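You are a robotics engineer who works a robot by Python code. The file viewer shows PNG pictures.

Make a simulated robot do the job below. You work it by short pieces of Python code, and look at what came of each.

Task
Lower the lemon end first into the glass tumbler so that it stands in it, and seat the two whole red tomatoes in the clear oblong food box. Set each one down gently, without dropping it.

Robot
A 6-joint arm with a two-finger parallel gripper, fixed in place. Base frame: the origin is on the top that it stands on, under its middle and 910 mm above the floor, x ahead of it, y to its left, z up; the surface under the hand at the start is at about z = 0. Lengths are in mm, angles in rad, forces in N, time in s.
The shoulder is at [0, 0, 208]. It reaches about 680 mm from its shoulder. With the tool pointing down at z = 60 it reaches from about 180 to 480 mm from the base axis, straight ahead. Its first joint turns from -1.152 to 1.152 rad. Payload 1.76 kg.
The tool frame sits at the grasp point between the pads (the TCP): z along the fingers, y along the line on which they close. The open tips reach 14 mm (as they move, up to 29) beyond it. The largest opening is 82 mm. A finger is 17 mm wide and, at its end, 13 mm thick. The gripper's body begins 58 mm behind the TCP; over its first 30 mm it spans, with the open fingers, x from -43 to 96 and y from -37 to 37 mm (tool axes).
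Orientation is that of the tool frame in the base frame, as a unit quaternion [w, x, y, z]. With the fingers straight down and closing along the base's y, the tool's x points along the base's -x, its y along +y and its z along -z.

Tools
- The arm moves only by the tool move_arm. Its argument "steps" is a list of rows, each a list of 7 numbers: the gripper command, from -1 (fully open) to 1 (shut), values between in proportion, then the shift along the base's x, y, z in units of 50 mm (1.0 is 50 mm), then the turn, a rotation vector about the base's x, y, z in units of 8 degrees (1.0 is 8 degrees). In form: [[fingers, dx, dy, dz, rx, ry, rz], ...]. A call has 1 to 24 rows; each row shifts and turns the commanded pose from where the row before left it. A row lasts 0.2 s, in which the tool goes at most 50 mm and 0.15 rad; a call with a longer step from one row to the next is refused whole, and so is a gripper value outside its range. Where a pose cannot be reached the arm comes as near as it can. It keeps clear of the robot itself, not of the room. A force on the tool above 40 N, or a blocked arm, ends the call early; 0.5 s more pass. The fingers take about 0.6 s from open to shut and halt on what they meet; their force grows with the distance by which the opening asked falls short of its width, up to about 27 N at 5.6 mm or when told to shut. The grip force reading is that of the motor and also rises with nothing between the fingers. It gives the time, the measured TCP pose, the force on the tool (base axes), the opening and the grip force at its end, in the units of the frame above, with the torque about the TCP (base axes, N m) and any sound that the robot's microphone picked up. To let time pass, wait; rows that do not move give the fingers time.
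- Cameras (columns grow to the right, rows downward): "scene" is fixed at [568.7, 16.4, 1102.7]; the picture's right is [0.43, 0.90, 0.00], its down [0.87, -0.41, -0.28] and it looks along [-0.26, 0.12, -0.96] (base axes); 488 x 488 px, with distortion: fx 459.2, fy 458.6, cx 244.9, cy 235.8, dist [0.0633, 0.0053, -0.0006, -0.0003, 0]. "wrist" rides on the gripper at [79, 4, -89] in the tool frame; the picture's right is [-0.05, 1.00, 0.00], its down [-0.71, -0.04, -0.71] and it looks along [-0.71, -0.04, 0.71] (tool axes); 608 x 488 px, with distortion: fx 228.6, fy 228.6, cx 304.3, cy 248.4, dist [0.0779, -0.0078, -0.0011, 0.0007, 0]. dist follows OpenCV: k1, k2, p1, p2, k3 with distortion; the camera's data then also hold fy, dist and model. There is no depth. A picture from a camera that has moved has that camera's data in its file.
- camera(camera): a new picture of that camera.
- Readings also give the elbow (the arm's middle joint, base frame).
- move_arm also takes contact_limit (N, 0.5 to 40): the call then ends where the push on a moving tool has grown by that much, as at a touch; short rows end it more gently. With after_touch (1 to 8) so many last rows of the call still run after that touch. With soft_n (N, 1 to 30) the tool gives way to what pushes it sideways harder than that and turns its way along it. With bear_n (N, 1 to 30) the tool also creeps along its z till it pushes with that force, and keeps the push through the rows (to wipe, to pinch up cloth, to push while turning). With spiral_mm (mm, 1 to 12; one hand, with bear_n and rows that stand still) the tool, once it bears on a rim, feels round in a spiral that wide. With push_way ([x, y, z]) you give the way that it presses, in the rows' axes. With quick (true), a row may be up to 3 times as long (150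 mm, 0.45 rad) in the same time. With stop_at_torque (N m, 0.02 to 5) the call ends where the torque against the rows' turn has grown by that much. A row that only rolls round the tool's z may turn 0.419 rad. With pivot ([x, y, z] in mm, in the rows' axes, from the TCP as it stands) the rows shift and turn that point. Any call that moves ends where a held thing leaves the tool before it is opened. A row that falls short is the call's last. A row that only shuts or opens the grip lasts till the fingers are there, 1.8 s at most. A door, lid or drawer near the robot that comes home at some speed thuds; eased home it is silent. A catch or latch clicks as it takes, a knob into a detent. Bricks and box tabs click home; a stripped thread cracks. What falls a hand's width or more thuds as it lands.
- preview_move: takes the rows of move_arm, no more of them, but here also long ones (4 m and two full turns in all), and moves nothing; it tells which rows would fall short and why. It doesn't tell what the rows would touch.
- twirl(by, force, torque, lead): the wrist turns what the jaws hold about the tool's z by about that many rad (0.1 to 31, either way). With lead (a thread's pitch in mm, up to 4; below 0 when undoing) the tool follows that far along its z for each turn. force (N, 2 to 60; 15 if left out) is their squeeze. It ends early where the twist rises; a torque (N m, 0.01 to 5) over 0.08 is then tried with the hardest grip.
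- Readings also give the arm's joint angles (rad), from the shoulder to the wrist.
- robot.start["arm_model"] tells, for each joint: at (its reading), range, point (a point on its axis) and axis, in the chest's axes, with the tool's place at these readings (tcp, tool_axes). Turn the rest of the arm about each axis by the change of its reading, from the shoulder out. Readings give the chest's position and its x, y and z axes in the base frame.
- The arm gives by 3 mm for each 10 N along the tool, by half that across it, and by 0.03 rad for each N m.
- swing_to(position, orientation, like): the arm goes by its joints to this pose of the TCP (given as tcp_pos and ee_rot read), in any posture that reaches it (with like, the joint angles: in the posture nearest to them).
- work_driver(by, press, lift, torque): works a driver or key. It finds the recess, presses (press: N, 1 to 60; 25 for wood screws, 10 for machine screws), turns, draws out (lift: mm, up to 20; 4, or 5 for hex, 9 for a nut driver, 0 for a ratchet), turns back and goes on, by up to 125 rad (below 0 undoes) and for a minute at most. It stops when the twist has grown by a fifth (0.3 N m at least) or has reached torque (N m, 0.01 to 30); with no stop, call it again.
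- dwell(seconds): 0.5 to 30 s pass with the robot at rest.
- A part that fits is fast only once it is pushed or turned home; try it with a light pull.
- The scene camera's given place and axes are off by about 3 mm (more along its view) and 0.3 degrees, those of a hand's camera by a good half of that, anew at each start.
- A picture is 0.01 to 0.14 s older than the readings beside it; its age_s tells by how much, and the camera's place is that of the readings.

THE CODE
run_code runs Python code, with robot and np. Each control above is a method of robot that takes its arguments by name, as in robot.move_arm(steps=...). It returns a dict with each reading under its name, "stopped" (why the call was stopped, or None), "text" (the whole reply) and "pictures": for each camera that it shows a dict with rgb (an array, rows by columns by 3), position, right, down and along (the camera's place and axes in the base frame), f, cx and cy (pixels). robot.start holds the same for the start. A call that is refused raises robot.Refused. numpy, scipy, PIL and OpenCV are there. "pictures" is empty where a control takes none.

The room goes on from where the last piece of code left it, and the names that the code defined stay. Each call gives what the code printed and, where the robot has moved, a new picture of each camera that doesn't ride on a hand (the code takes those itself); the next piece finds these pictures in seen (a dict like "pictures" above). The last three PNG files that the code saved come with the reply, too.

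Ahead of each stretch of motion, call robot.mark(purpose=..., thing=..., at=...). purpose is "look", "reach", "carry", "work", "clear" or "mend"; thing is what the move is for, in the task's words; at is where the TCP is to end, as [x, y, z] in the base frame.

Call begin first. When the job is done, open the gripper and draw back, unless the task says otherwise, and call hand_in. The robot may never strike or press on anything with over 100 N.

Request:
begin()

```text
The code runs in /workdir/runs/start0.
time_s: 0.0
tcp_pos: [208.5, 210.0, 282.8]
ee_rot: [-0.001, 0.0, 1.0, 0.001]
contact_force: [-0.3, 0.1, 0.0]
moment: [0.0, -0.01, 0.01]
grip_width: 81.5
gripper_force: 0.1
joint angles: [-0.791, 0.108, 0.0, 1.389, 0.0, 1.644, 0.791]
elbow: [37.0, 34.3, 435.8]
chest position: [0.4, 0.3, 207.4]
chest axes: [[1.0, 0.0004, 0.0], [-0.0004, 1.0, 0.0], [0.0, 0.0, 1.0]]
at 0 s; pictures: scene
```

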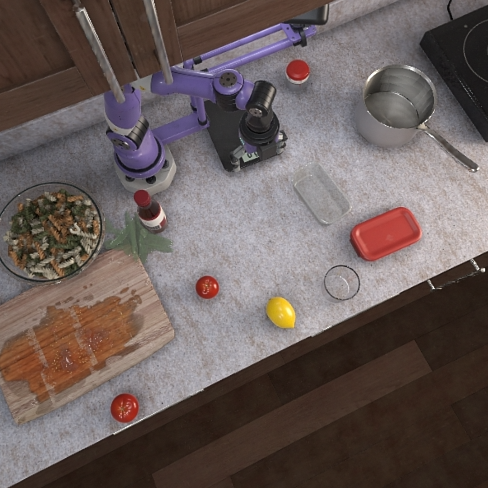

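```python
from PIL import Image
import cv2
print(robot.start.keys())
print(robot.start['arm_model'])
s=robot.camera(camera='scene')['pictures']['scene']
w=robot.camera(camera='wrist')['pictures']['wrist']
for p in (s,w): print({k:v for k,v in p.items() if k!='rgb'})
Image.fromarray(s['rgb']).resize((1464,1464),Image.LANCZOS).save('s.png')
Image.fromarray(w['rgb']).resize((1216,976),Image.LANCZOS).save('w.png')
Image.fromarray(s['rgb'][150:350,240:440]).resize((1400,1400),Image.BICUBIC).save('c.png')
```

```text
dict_keys(['stopped', 'text', 'time_s', 'tcp_pos', 'ee_rot', 'contact_force', 'moment', 'grip_width', 'gripper_force', 'joint angles', 'elbow', 'chest position', 'chest axes', 'pictures', 'arm_model'])
{'at': [-0.79098, 0.10804, 0.0, 1.38946, -0.00017, 1.64358, 0.79063], 'range': [[-1.11701, 1.11701], [-1.46608, 2.05949], [0.0, 0.0], [0.03491, 2.56563], [-1.46608, 1.46608], [-2.00713, 2.00713], [-3.00197, 3.00197]], 'point': [[0.0, 0.0, -108.0], [0.0, 0.0, 0.0], [5.2, 5.3, 68.7], [34.8, 35.2, 226.4], [172.4, 174.3, 265.6], [208.5, 210.9, 269.4], [208.6, 210.9, 208.4]], 'axis': [[0.0, 0.0, -1.0], [-0.711, 0.7032, 0.0], [0.0, 0.0, 0.0], [-0.711, 0.7032, 0.0], [0.0515, 0.052, -0.9973], [-0.7111, 0.7031, 0.0], [0.0003, 0.0003, -1.0]], 'slides': [False, False, False, False, False, False, False], 'tcp': [208.6, 210.9, 75.0], 'tool_axes': [[-1.0, -0.0004, -0.0003], [-0.0004, 1.0, 0.0003], [0.0003, 0.0003, -1.0]]}
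{'position': array([ 568.7,   16.4, 1102.7]), 'right': array([0.4273, 0.9041, 0.    ]), 'down': array([ 0.8672, -0.4098, -0.2829]), 'along': array([-0.2557,  0.1209, -0.9592]), 'f': 459.2, 'cx': 244.9, 'cy': 235.8, 'fy': 458.6, 'dist': array([ 0.0633,  0.0053, -0.0006, -0.0003,  0.    ]), 'model': 'radial', 'age_s': 0.094}
{'position': array([129.8, 215.8, 371.6]), 'right': array([0.0521, 0.9986, 0.002 ]), 'down': array([ 0.7058, -0.0382,  0.7073]), 'along': array([ 0.7065, -0.0355, -0.7069]), 'f': 228.6, 'cx': 304.3, 'cy': 248.4, 'fy': 228.6, 'dist': array([ 0.0779, -0.0078, -0.0011,  0.0007,  0.    ]), 'model': 'radial', 'age_s': 0.098}
at 0 s; pictures: s.png, w.png, c.png
```

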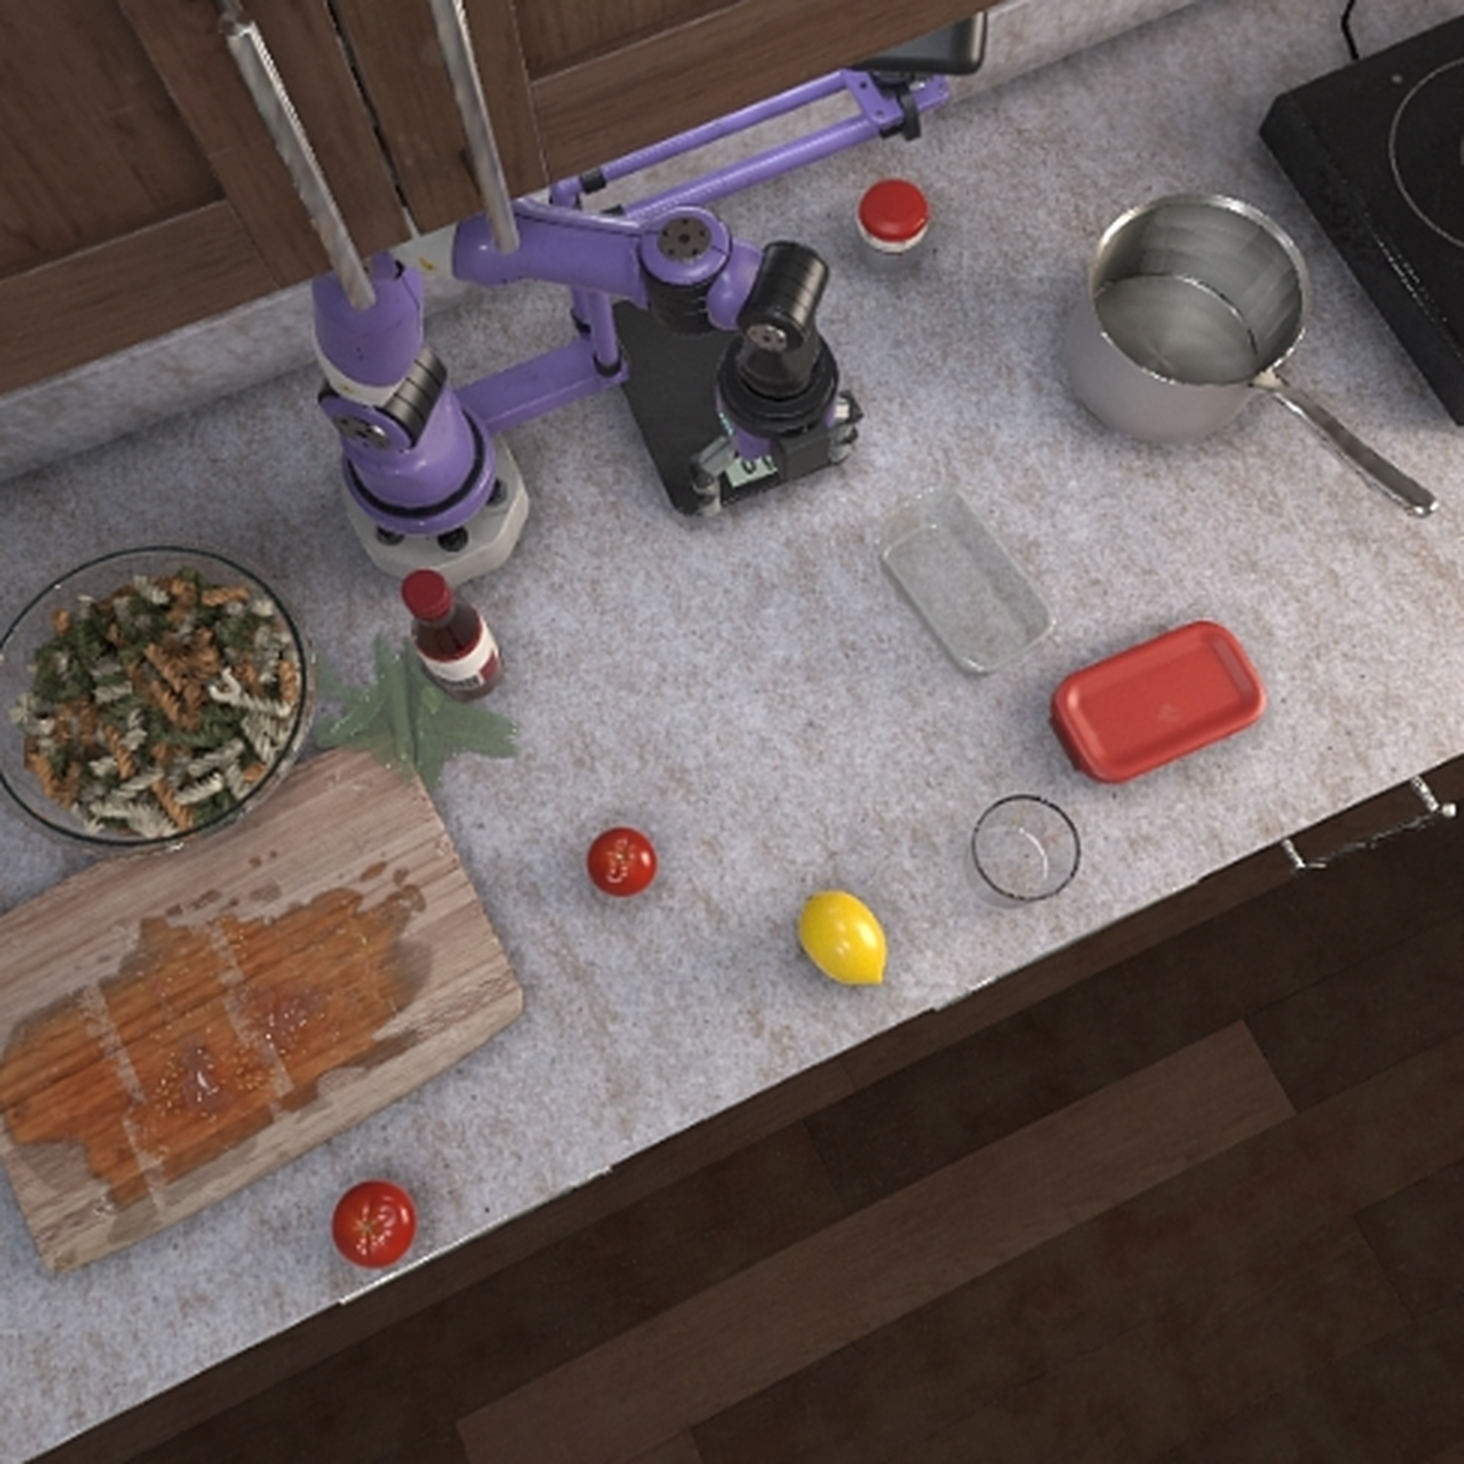

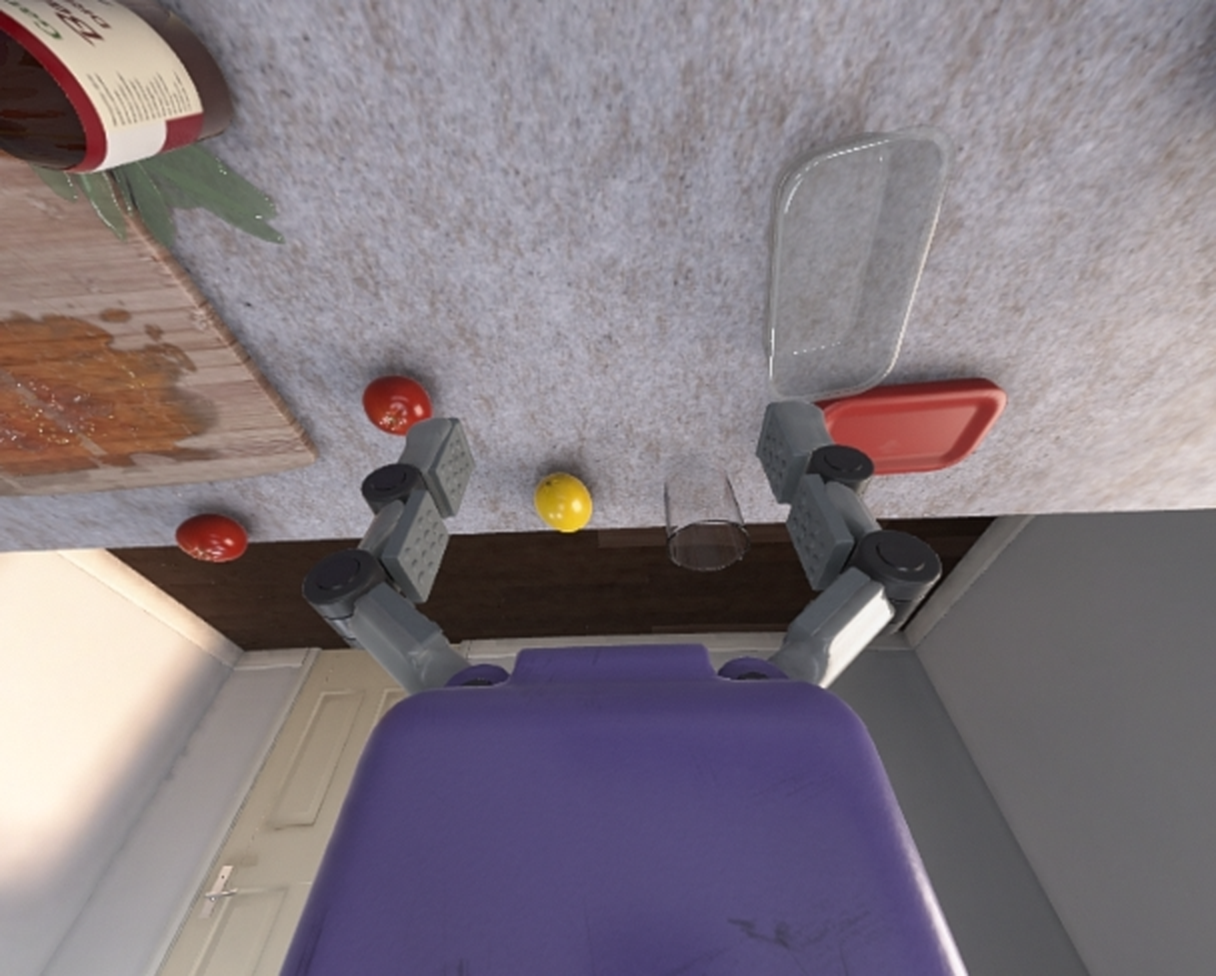

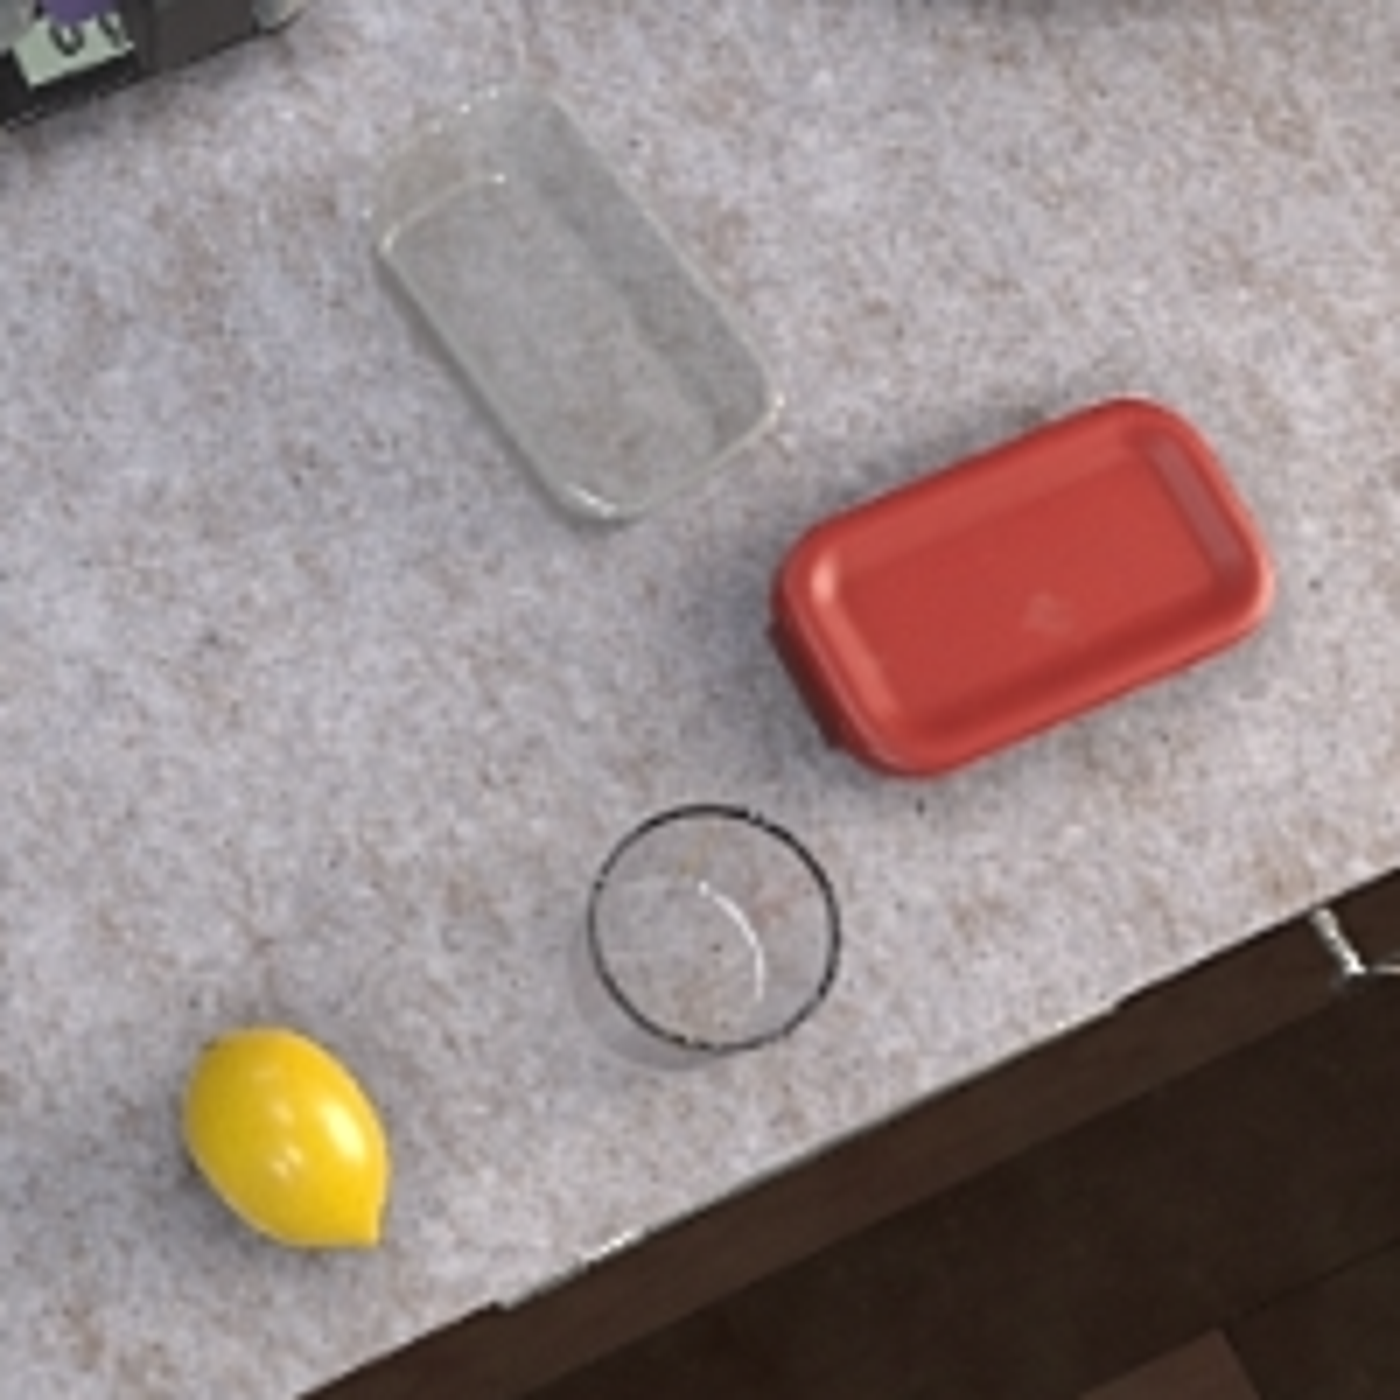

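```python
from scipy.spatial.transform import Rotation as Rot, Slerp
from scipy.optimize import least_squares
s0,w0=s,w
def K(p): return np.array([[p['f'],0,p['cx']],[0,p['fy'],p['cy']],[0,0,1]])
def RC(p): return np.array([p['right'],p['down'],p['along']])
def ray(p,uv):
    uv=np.array(uv,float).reshape(-1,1,2)
    n=cv2.undistortPointsIter(uv,K(p),np.array(p['dist']),None,None,(3,100,1e-9)).reshape(-1,2)
    d=np.c_[n,np.ones(len(n))]@RC(p)
    return d/np.linalg.norm(d,axis=1)[:,None]
def onz(p,uv,z):
    d=ray(p,uv); t=(z-p['position'][2])/d[:,2]
    return p['position']+d*t[:,None]
def proj(p,X):
    X=(np.array(X,float).reshape(-1,3)-p['position'])@RC(p).T
    return cv2.projectPoints(X,np.zeros(3),np.zeros(3),K(p),np.array(p['dist']))[0].reshape(-1,2)
def tri(*pairs):
    A=np.zeros((3,3));b=np.zeros(3)
    for p,uv in pairs:
        d=ray(p,uv)[0];M=np.eye(3)-np.outer(d,d);A+=M;b+=M@p['position']
    X=np.linalg.solve(A,b)
    return X,[np.round(proj(p,X)[0]-uv,1) for p,uv in pairs]
def crop(p,x0,y0,x1,y1,k,name,curves=(),gain=None):
    a=p['rgb'][y0:y1,x0:x1]
    if gain: 
        a=np.clip((a.astype(float)-a.mean())*gain+128,0,255).astype(np.uint8)
    im=cv2.resize(a,None,fx=k,fy=k,interpolation=cv2.INTER_CUBIC)
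    for c in curves:
        uv=(proj(p,c)-[x0,y0]+0.5)*k-0.5
        for q in uv: cv2.circle(im,(int(round(q[0])),int(round(q[1]))),1,(0,255,0),-1)
    if name: Image.fromarray(im).save(name)
    return im
np.set_printoptions(precision=2,suppress=True,linewidth=150)
def blob(p,uv,kind):
    a=cv2.resize(p['rgb'],None,fx=4,fy=4,interpolation=cv2.INTER_CUBIC).astype(float)
    if kind=='y': m=((a[...,0]+a[...,1])/2-a[...,2])/(a.max(2)+20)>0.38
    else: m=(a[...,0]-a[...,1])/(a[...,0]+20)>0.40
    n,l=cv2.connectedComponents(m.astype(np.uint8))
    u,v=int(uv[0]*4),int(uv[1]*4)
    ls=l[v-12:v+12,u-12:u+12].ravel(); i=np.bincount(ls[ls>0]).argmax()
    c=max(cv2.findContours((l==i).astype(np.uint8),cv2.RETR_EXTERNAL,cv2.CHAIN_APPROX_NONE)[0],key=len)[:,0,:]
    return (c+0.5)/4-0.5
for nm,us,uw,kd in [('lemon',(281,312),(281,250),'y'),('t1',(207,287),(198,200),'r'),('t2',(124,408),(105,268),'r')]:
    cs=blob(s,us,kd);cw=blob(w,uw,kd)
    es=cv2.fitEllipse(cs.astype(np.float32));ew=cv2.fitEllipse(cw.astype(np.float32))
    X,e=tri((s,es[0]),(w,ew[0]))
    P=onz(s,cs,X[2])
    print(nm,X,e,cv2.fitEllipse(P[:,:2].astype(np.float32)),cv2.minAreaRect(P[:,:2].astype(np.float32)))
crop(w,320,220,390,300,14,'a.png',gain=1.5)
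crop(s,312,255,372,315,18,'b.png',gain=2)
crop(w,370,50,490,210,8,'c.png',gain=2);
```

```text
lemon [485.08 148.52  23.82] [array([-0.,  0.]), array([0.1, 0. ])] ((484.72918701171875, 148.71197509765625), (57.054176330566406, 78.97286224365234), 102.30497741699219) ((484.38629150390625, 148.0471649169922), (65.5794906616211, 69.92626190185547), 64.76268768310547)
t1 [355.39  16.01  19.11] [array([-0.5, -0.1]), array([0.8, 0.3])] ((355.9863586425781, 17.181591033935547), (52.06218338012695, 54.23267364501953), 111.79238891601562) ((355.82916259765625, 17.305145263671875), (52.95475769042969, 53.0293083190918), 65.6968994140625)
t2 [ 522.26 -253.76   17.57] [array([0., 0.]), array([ 0.1, -0. ])] ((522.0653686523438, -253.5484619140625), (56.926734924316406, 60.41559600830078), 124.5588607788086) ((522.2638549804688, -253.49575805664062), (59.007755279541016, 58.366519927978516), 70.17915344238281)
at 0 s; pictures: a.png, b.png, c.png
```

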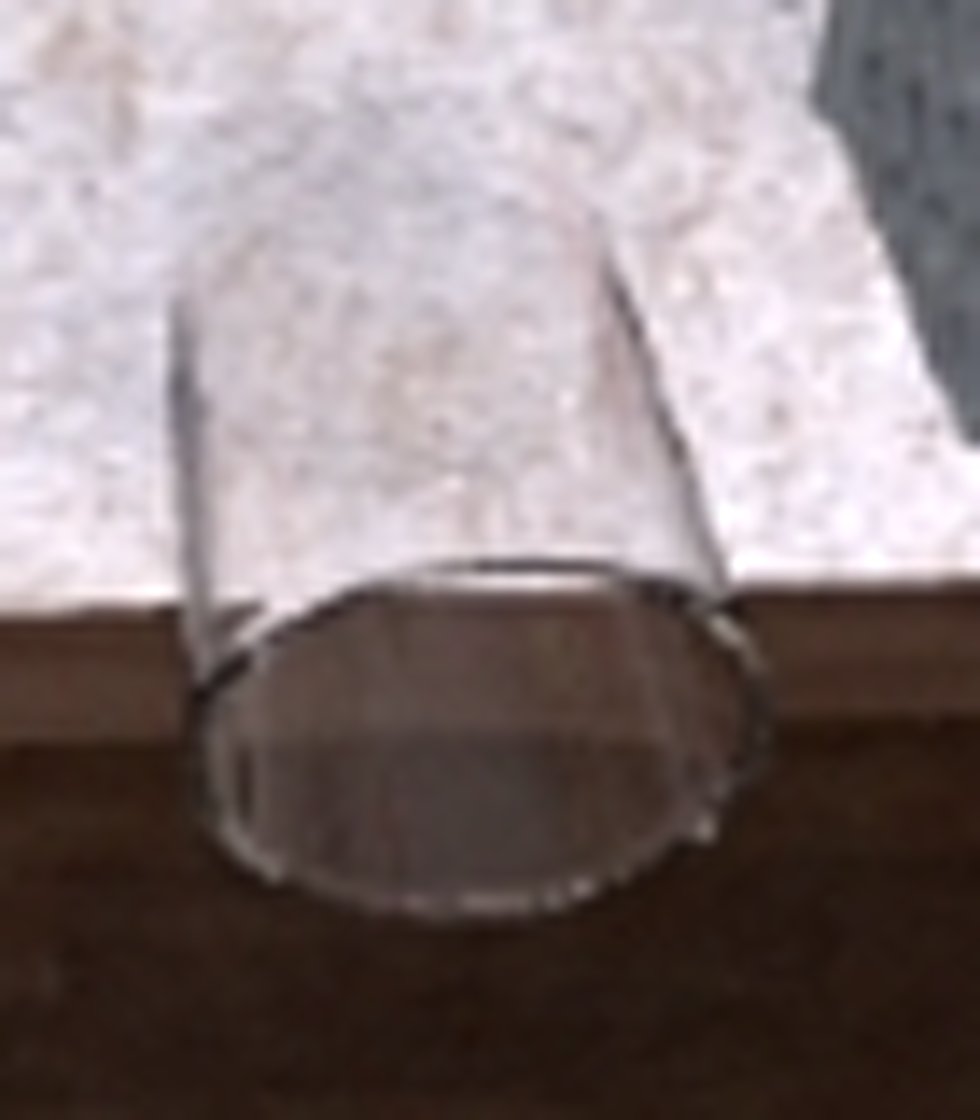

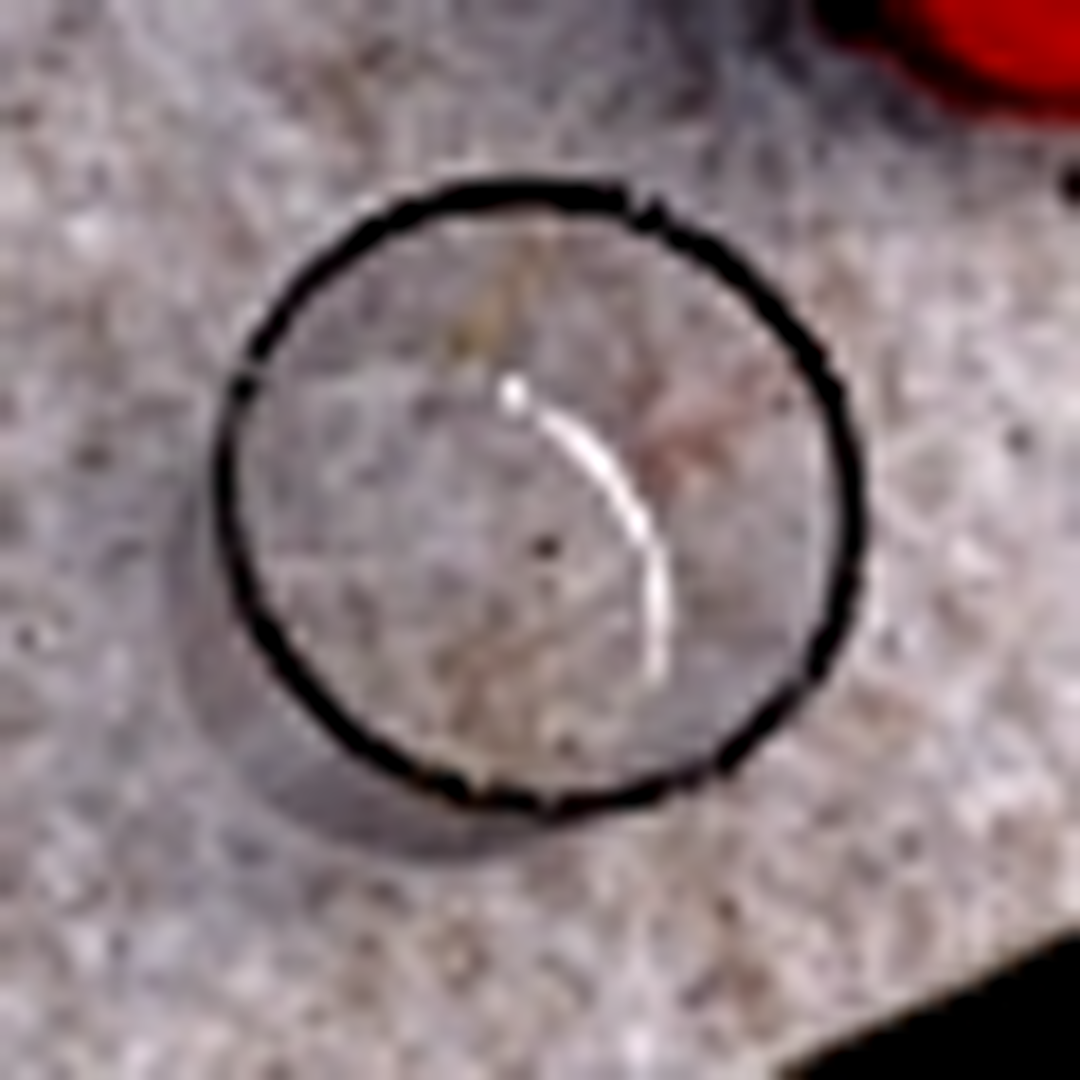

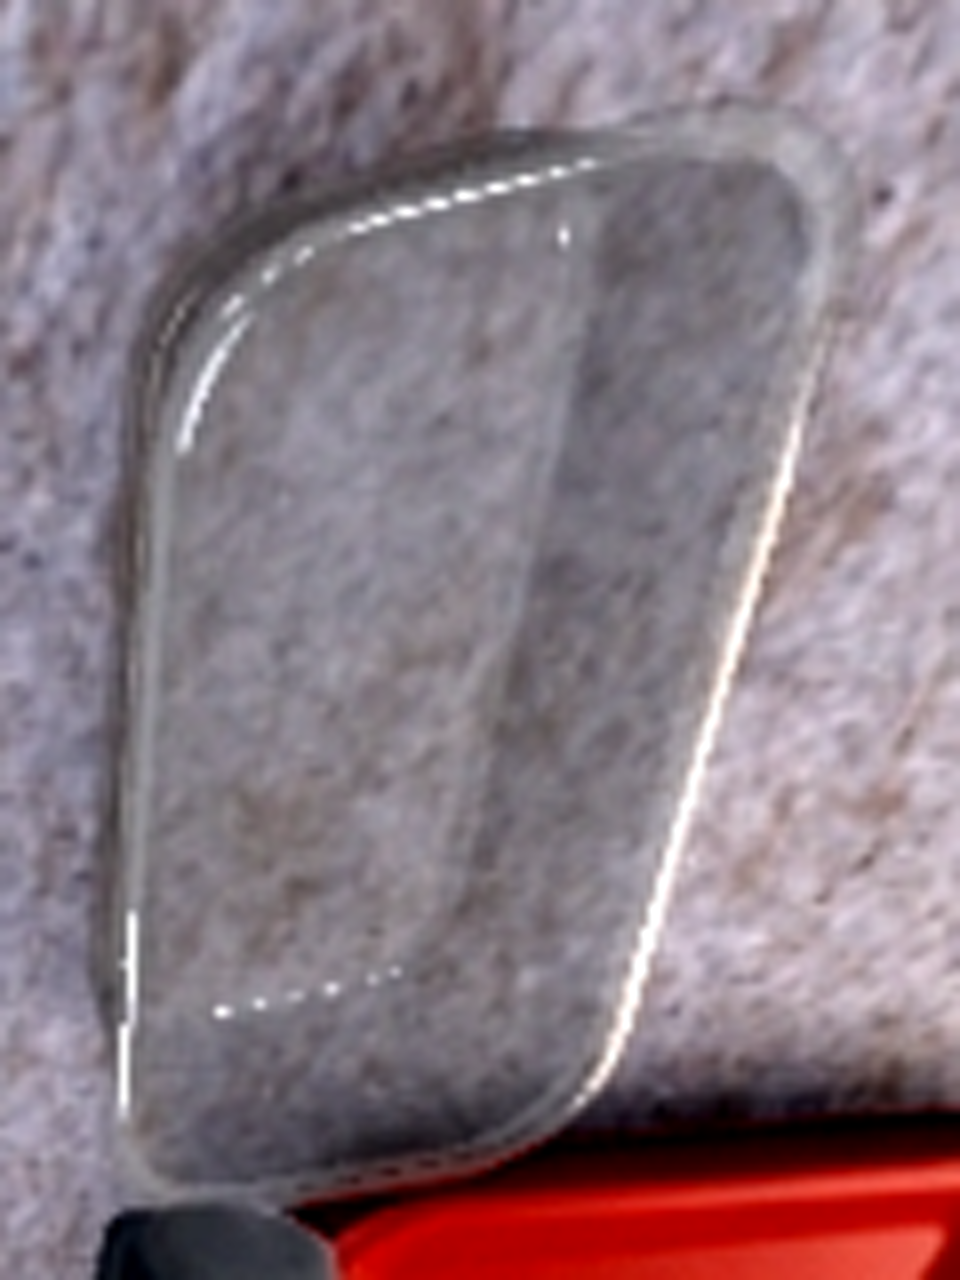

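```python
def uncrop(pts,x0,y0,k): return (np.array(pts,float)+0.5)/k-0.5+[x0,y0]
rs=uncrop([(530,193),(400,222),(290,310),(225,480),(262,630),(370,752),(550,803),(720,768),(820,668),(853,520),(815,360),(720,255)],312,255,18)
rw=uncrop([(500,566),(620,572),(700,603),(770,715),(710,825),(580,890),(470,908),(360,902),(270,872),(200,780),(205,700),(270,630),(380,582)],320,220,14)
def res(q):
    return np.concatenate([np.linalg.norm(onz(p,r,q[2])[:,:2]-q[:2],axis=1)-q[3] for p,r in((s,rs),(w,rw))])
o=least_squares(res,[480,280,90,38]);print(o.x,o.fun)
G=o.x
def circ(c,r,n=80):
    t=np.linspace(0,2*np.pi,n);return np.c_[c[0]+r*np.cos(t),c[1]+r*np.sin(t),np.full(n,c[2])]
cv=[circ(G,G[3]),circ([G[0],G[1],0],33)]
crop(w,320,220,390,300,14,'a.png',cv,gain=1.5)
crop(s,312,255,372,315,18,'b.png',cv,gain=2)
crop(s,285,155,360,232,16,'c.png',gain=2.5);
hl=uncrop([(513,392),(590,460),(640,525),(658,600),(655,670)],312,255,18)
for z in (0,5,10,15,20): print(z,np.linalg.norm(onz(s,hl,z)[:,:2]-G[:2],axis=1))
bt=uncrop([(167,580),(185,690),(250,790),(340,847),(440,863)],312,255,18)
print(np.linalg.norm(onz(s,bt,0)[:,:2]-G[:2],axis=1))
```

```text
[487.92 294.17  86.47  38.94] [-0.45 -0.67 -0.55  0.67  0.77  0.73 -0.73 -0.1  -0.24 -1.19 -0.47 -0.35 -1.17  0.13  0.75  1.45  1.73  0.47 -0.5  -0.61 -0.21 -0.68  0.74  0.75
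 -0.26]
0 [33.96 32.53 33.17 32.58 32.3 ]
5 [32.6  31.07 31.79 31.41 31.41]
10 [31.25 29.61 30.41 30.25 30.56]
15 [29.9  28.15 29.04 29.12 29.75]
20 [28.57 26.69 27.68 28.02 28.98]
[33.29 32.87 33.08 33.2  33.15]
at 0 s; pictures: a.png, b.png, c.png
```

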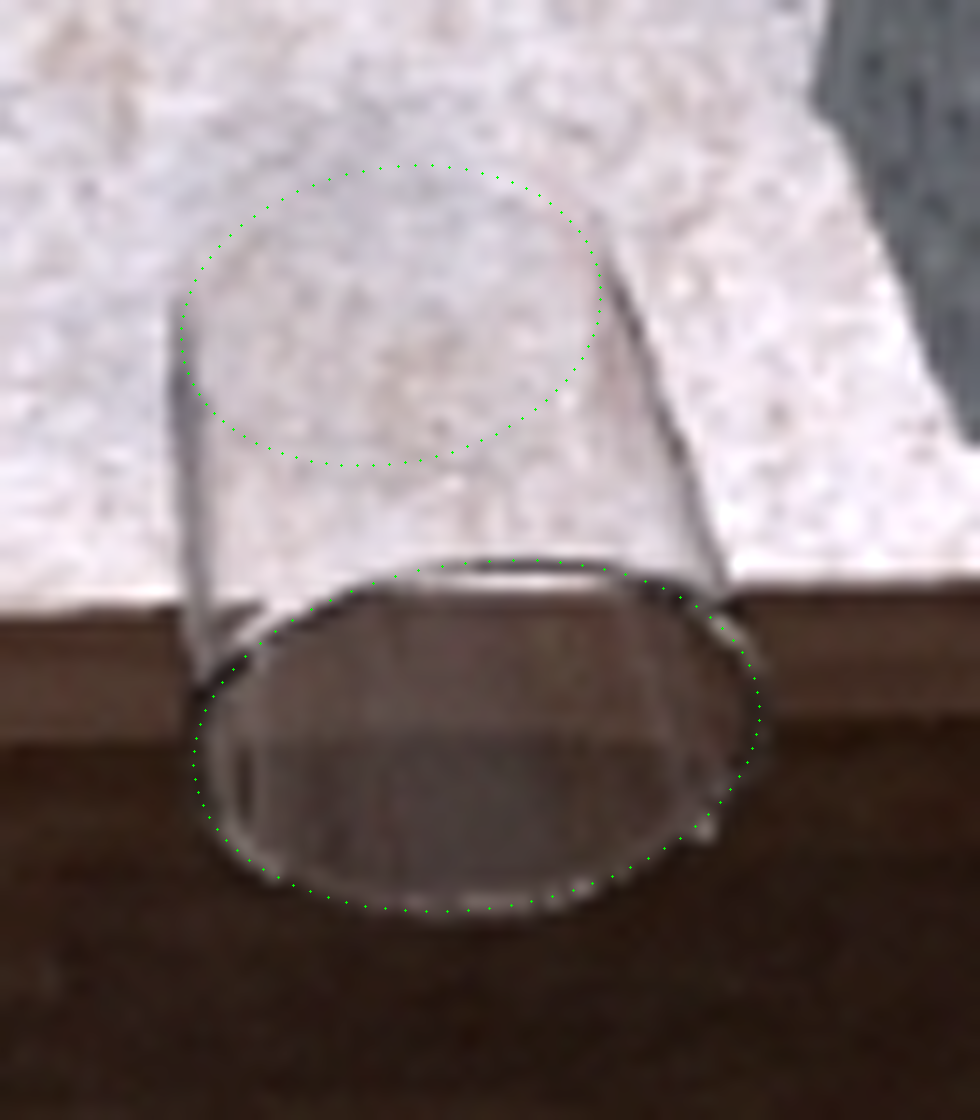

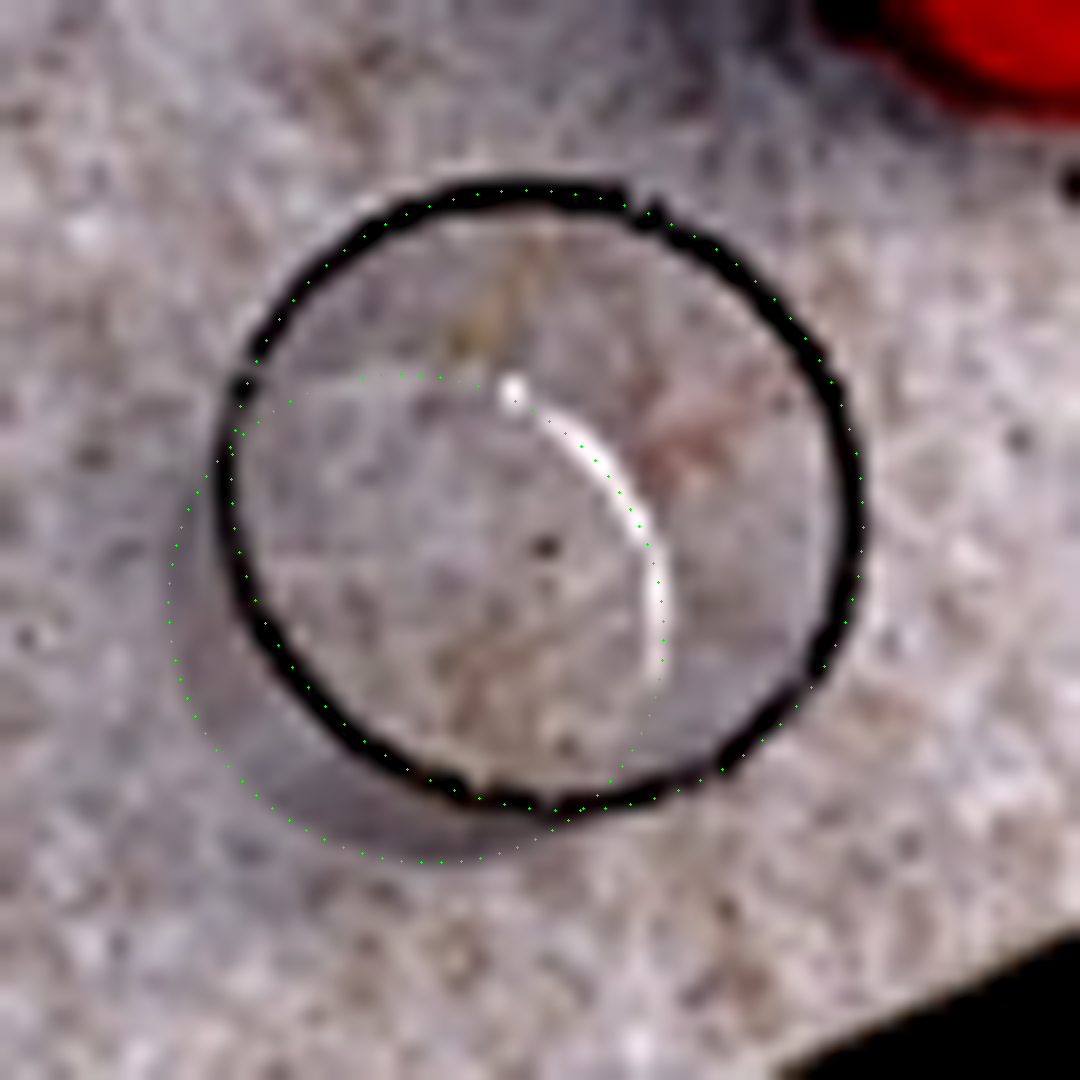

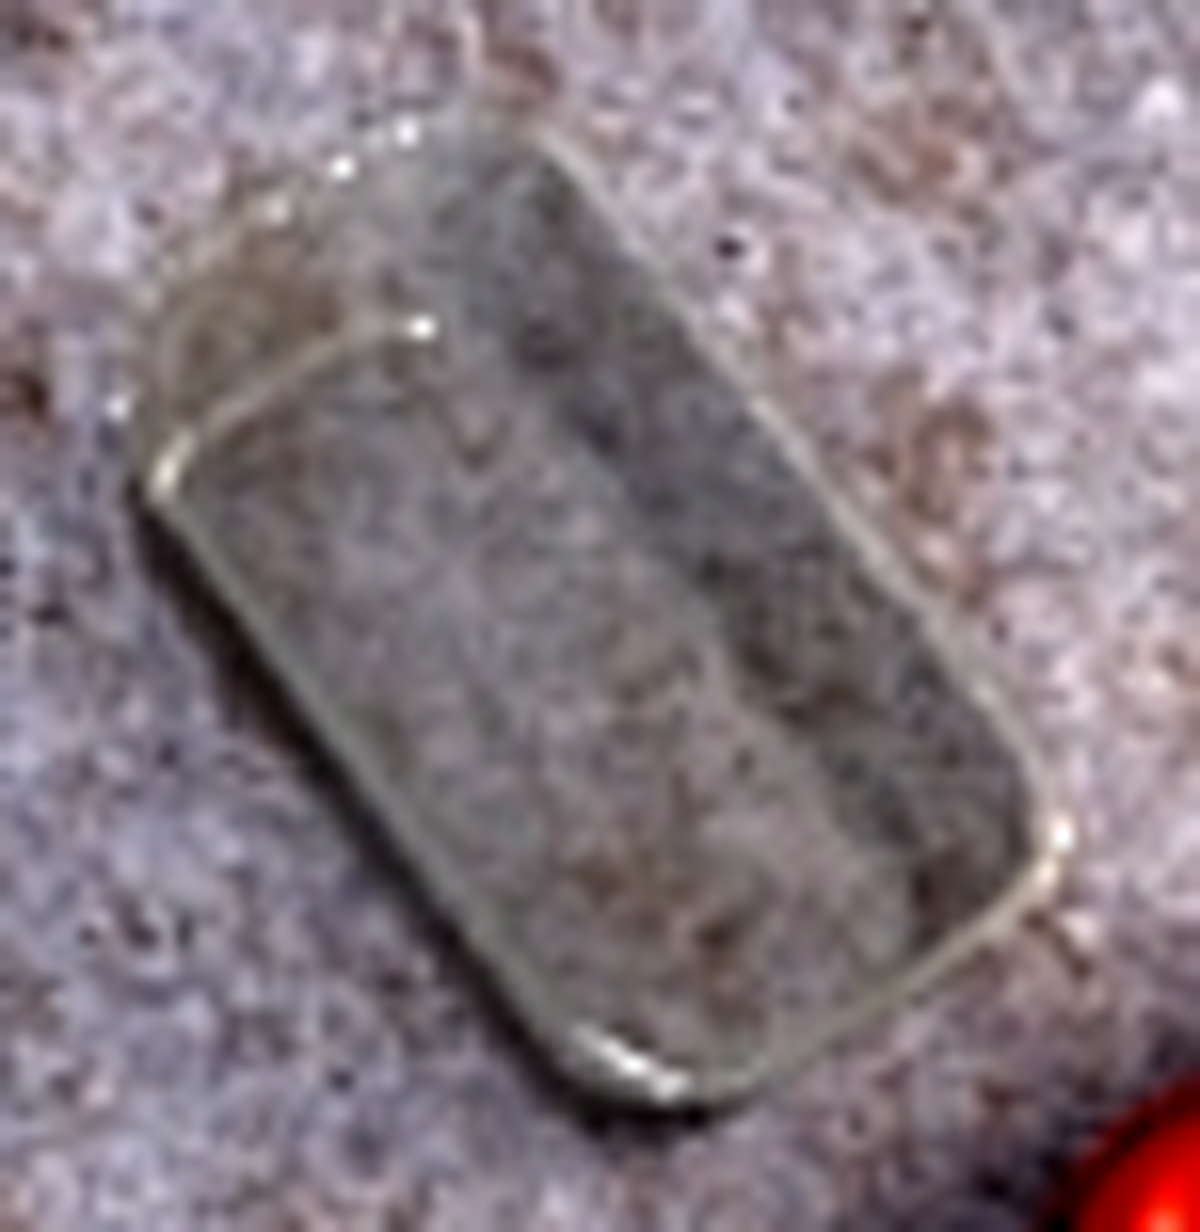

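```python
bs=uncrop([(405,135),(342,168),(278,208),(180,280),(135,400),(220,575),(330,725),(450,900),(560,1030),(670,1088),(770,1065),(900,985),(1020,895),(1050,820),(980,690),(870,550),(760,410),(650,260),(560,160),(480,118)],285,155,16)
bw=uncrop([(590,163),(470,195),(350,230),(270,275),(190,370),(158,500),(145,700),(132,950),(125,1100),(160,1190),(300,1185),(450,1155),(560,1115),(610,1060),(660,900),(720,690),(790,460),(820,260),(795,170),(700,145)],370,50,8)
def sd(P,q):
    c,sn=np.cos(q[3]),np.sin(q[3]);d=P[:,:2]-q[:2]
    l=np.abs(np.c_[d@[c,sn],d@[-sn,c]])-[q[4]-q[6],q[5]-q[6]]
    return np.linalg.norm(np.maximum(l,0),axis=1)+np.minimum(l.max(1),0)-q[6]
o=least_squares(lambda q:np.r_[sd(onz(s,bs,q[2]),q),sd(onz(w,bw,q[2]),q)],[290,350,55,0.1,70,40,20]);print(o.x,o.fun)
B=o.x
def rr(q):
    pts=[]
    for k,(a,b) in enumerate([(1,1),(-1,1),(-1,-1),(1,-1)]):
        for t in np.linspace(k*np.pi/2,(k+1)*np.pi/2,15): pts.append([a*(q[4]-q[6])+q[6]*np.cos(t),b*(q[5]-q[6])+q[6]*np.sin(t)])
    pts=np.array(pts+[pts[0]]);out=[]
    for a,b in zip(pts[:-1],pts[1:]):
        n=max(1,int(np.linalg.norm(b-a)/2))
        out+= [a+(b-a)*i/n for i in range(n)]
    out=np.array(out);c,sn=np.cos(q[3]),np.sin(q[3])
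    return np.c_[out@np.array([[c,sn],[-sn,c]])+q[:2],np.full(len(out),q[2])]
Bb=B.copy();Bb[2]=0;Bb[4:]-=6
cv=[rr(B),rr(Bb)]
crop(s,285,155,360,232,14,'a.png',cv,gain=2.5);crop(w,370,50,490,210,7,'b.png',cv,gain=2);
def ortho(p,x0,x1,y0,y1,z,k,name,grid=10):
    xs=np.arange(x0,x1,1/k);ys=np.arange(y0,y1,1/k)
    X,Y=np.meshgrid(xs,ys[::-1])
    uv=proj(p,np.c_[X.ravel(),Y.ravel(),np.full(X.size,z)]).reshape(*X.shape,2).astype(np.float32)
    im=cv2.remap(p['rgb'],uv[...,0],uv[...,1],cv2.INTER_CUBIC)
    for x in range(x0,x1,grid):
        cv2.putText(im,str(x),(int((x-x0)*k),12),0,0.4,(0,0,255))
        for y in range(y0,y1,grid): cv2.circle(im,(int((x-x0)*k),int((y1-y)*k)),2,(0,0,255),-1)
    for y in range(y0,y1,grid): cv2.putText(im,str(y),(0,int((y1-y)*k)),0,0.4,(0,0,255))
    if name: Image.fromarray(im).save(name)
    return im
ortho(s,430,550,90,210,27,7,'c.png');
print('bottle top',onz(s,[(427/3,592/3)],200),onz(s,[(427/3,592/3)],170),'base',onz(s,[(470/3,668/3)],0))
print('edge',onz(s,[(100/3,1420/3),(1400/3,780/3)],0))
print('lid',tri((s,(1200/3,622/3)),(w,(990/2,380/2))), onz(s,[(1052/3,700/3),(1100/3,780/3),(1265/3,700/3),(1215/3,622/3)],15))
print('board',onz(s,[(522/3,1010/3),(55/3,1270/3),(415/3,770/3)],15))
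print('pot',onz(s,[(1165/3,360/3)],0),onz(s,[(1200/3,290/3),(1430/3,505/3)],110))
print('scale',onz(s,[(690/3,515/3),(850/3,455/3),(615/3,300/3)],20))
```

```text
[266.   364.87  52.4    0.15  77.71  43.27  23.59] [-0.56  0.12  0.19 -1.19 -3.07  0.43  0.88  2.46  1.05  0.47 -0.52  0.12 -0.43 -0.54 -2.26 -2.24 -2.23 -1.25 -1.93  0.15  0.86  1.1   0.97  0.71
  0.51 -0.27 -0.4  -0.98 -1.41 -0.12 -0.27 -1.04  2.13  2.36  2.15  2.19  2.66 -0.34 -0.07 -0.39]
bottle top [[160.37 -28.01 200.  ]] [[146.8  -29.48 170.  ]] base [[148.61 -30.75   0.  ]]
edge [[ 558.35 -473.98    0.  ]
 [ 560.75  616.46    0.  ]]
lid (array([374.82, 542.05,  -0.87]), [array([-0.2,  0.3]), array([ 0.6, -0.1])]) [[384.47 391.96  15.  ]
 [460.07 393.9   15.  ]
 [458.28 547.89  15.  ]
 [382.52 546.43  15.  ]]
board [[ 428.7   -98.45   15.  ]
 [ 451.81 -468.13   15.  ]
 [ 216.04 -103.04   15.  ]]
pot [[146.45 640.49   0.  ]] [[145.51 635.11 110.  ]
 [386.09 696.12 110.  ]]
scale [[ 108.84  191.61   20.  ]
 [ 116.9   340.14   20.  ]
 [-108.24  218.39   20.  ]]
at 0 s; pictures: a.png, b.png, c.png
```

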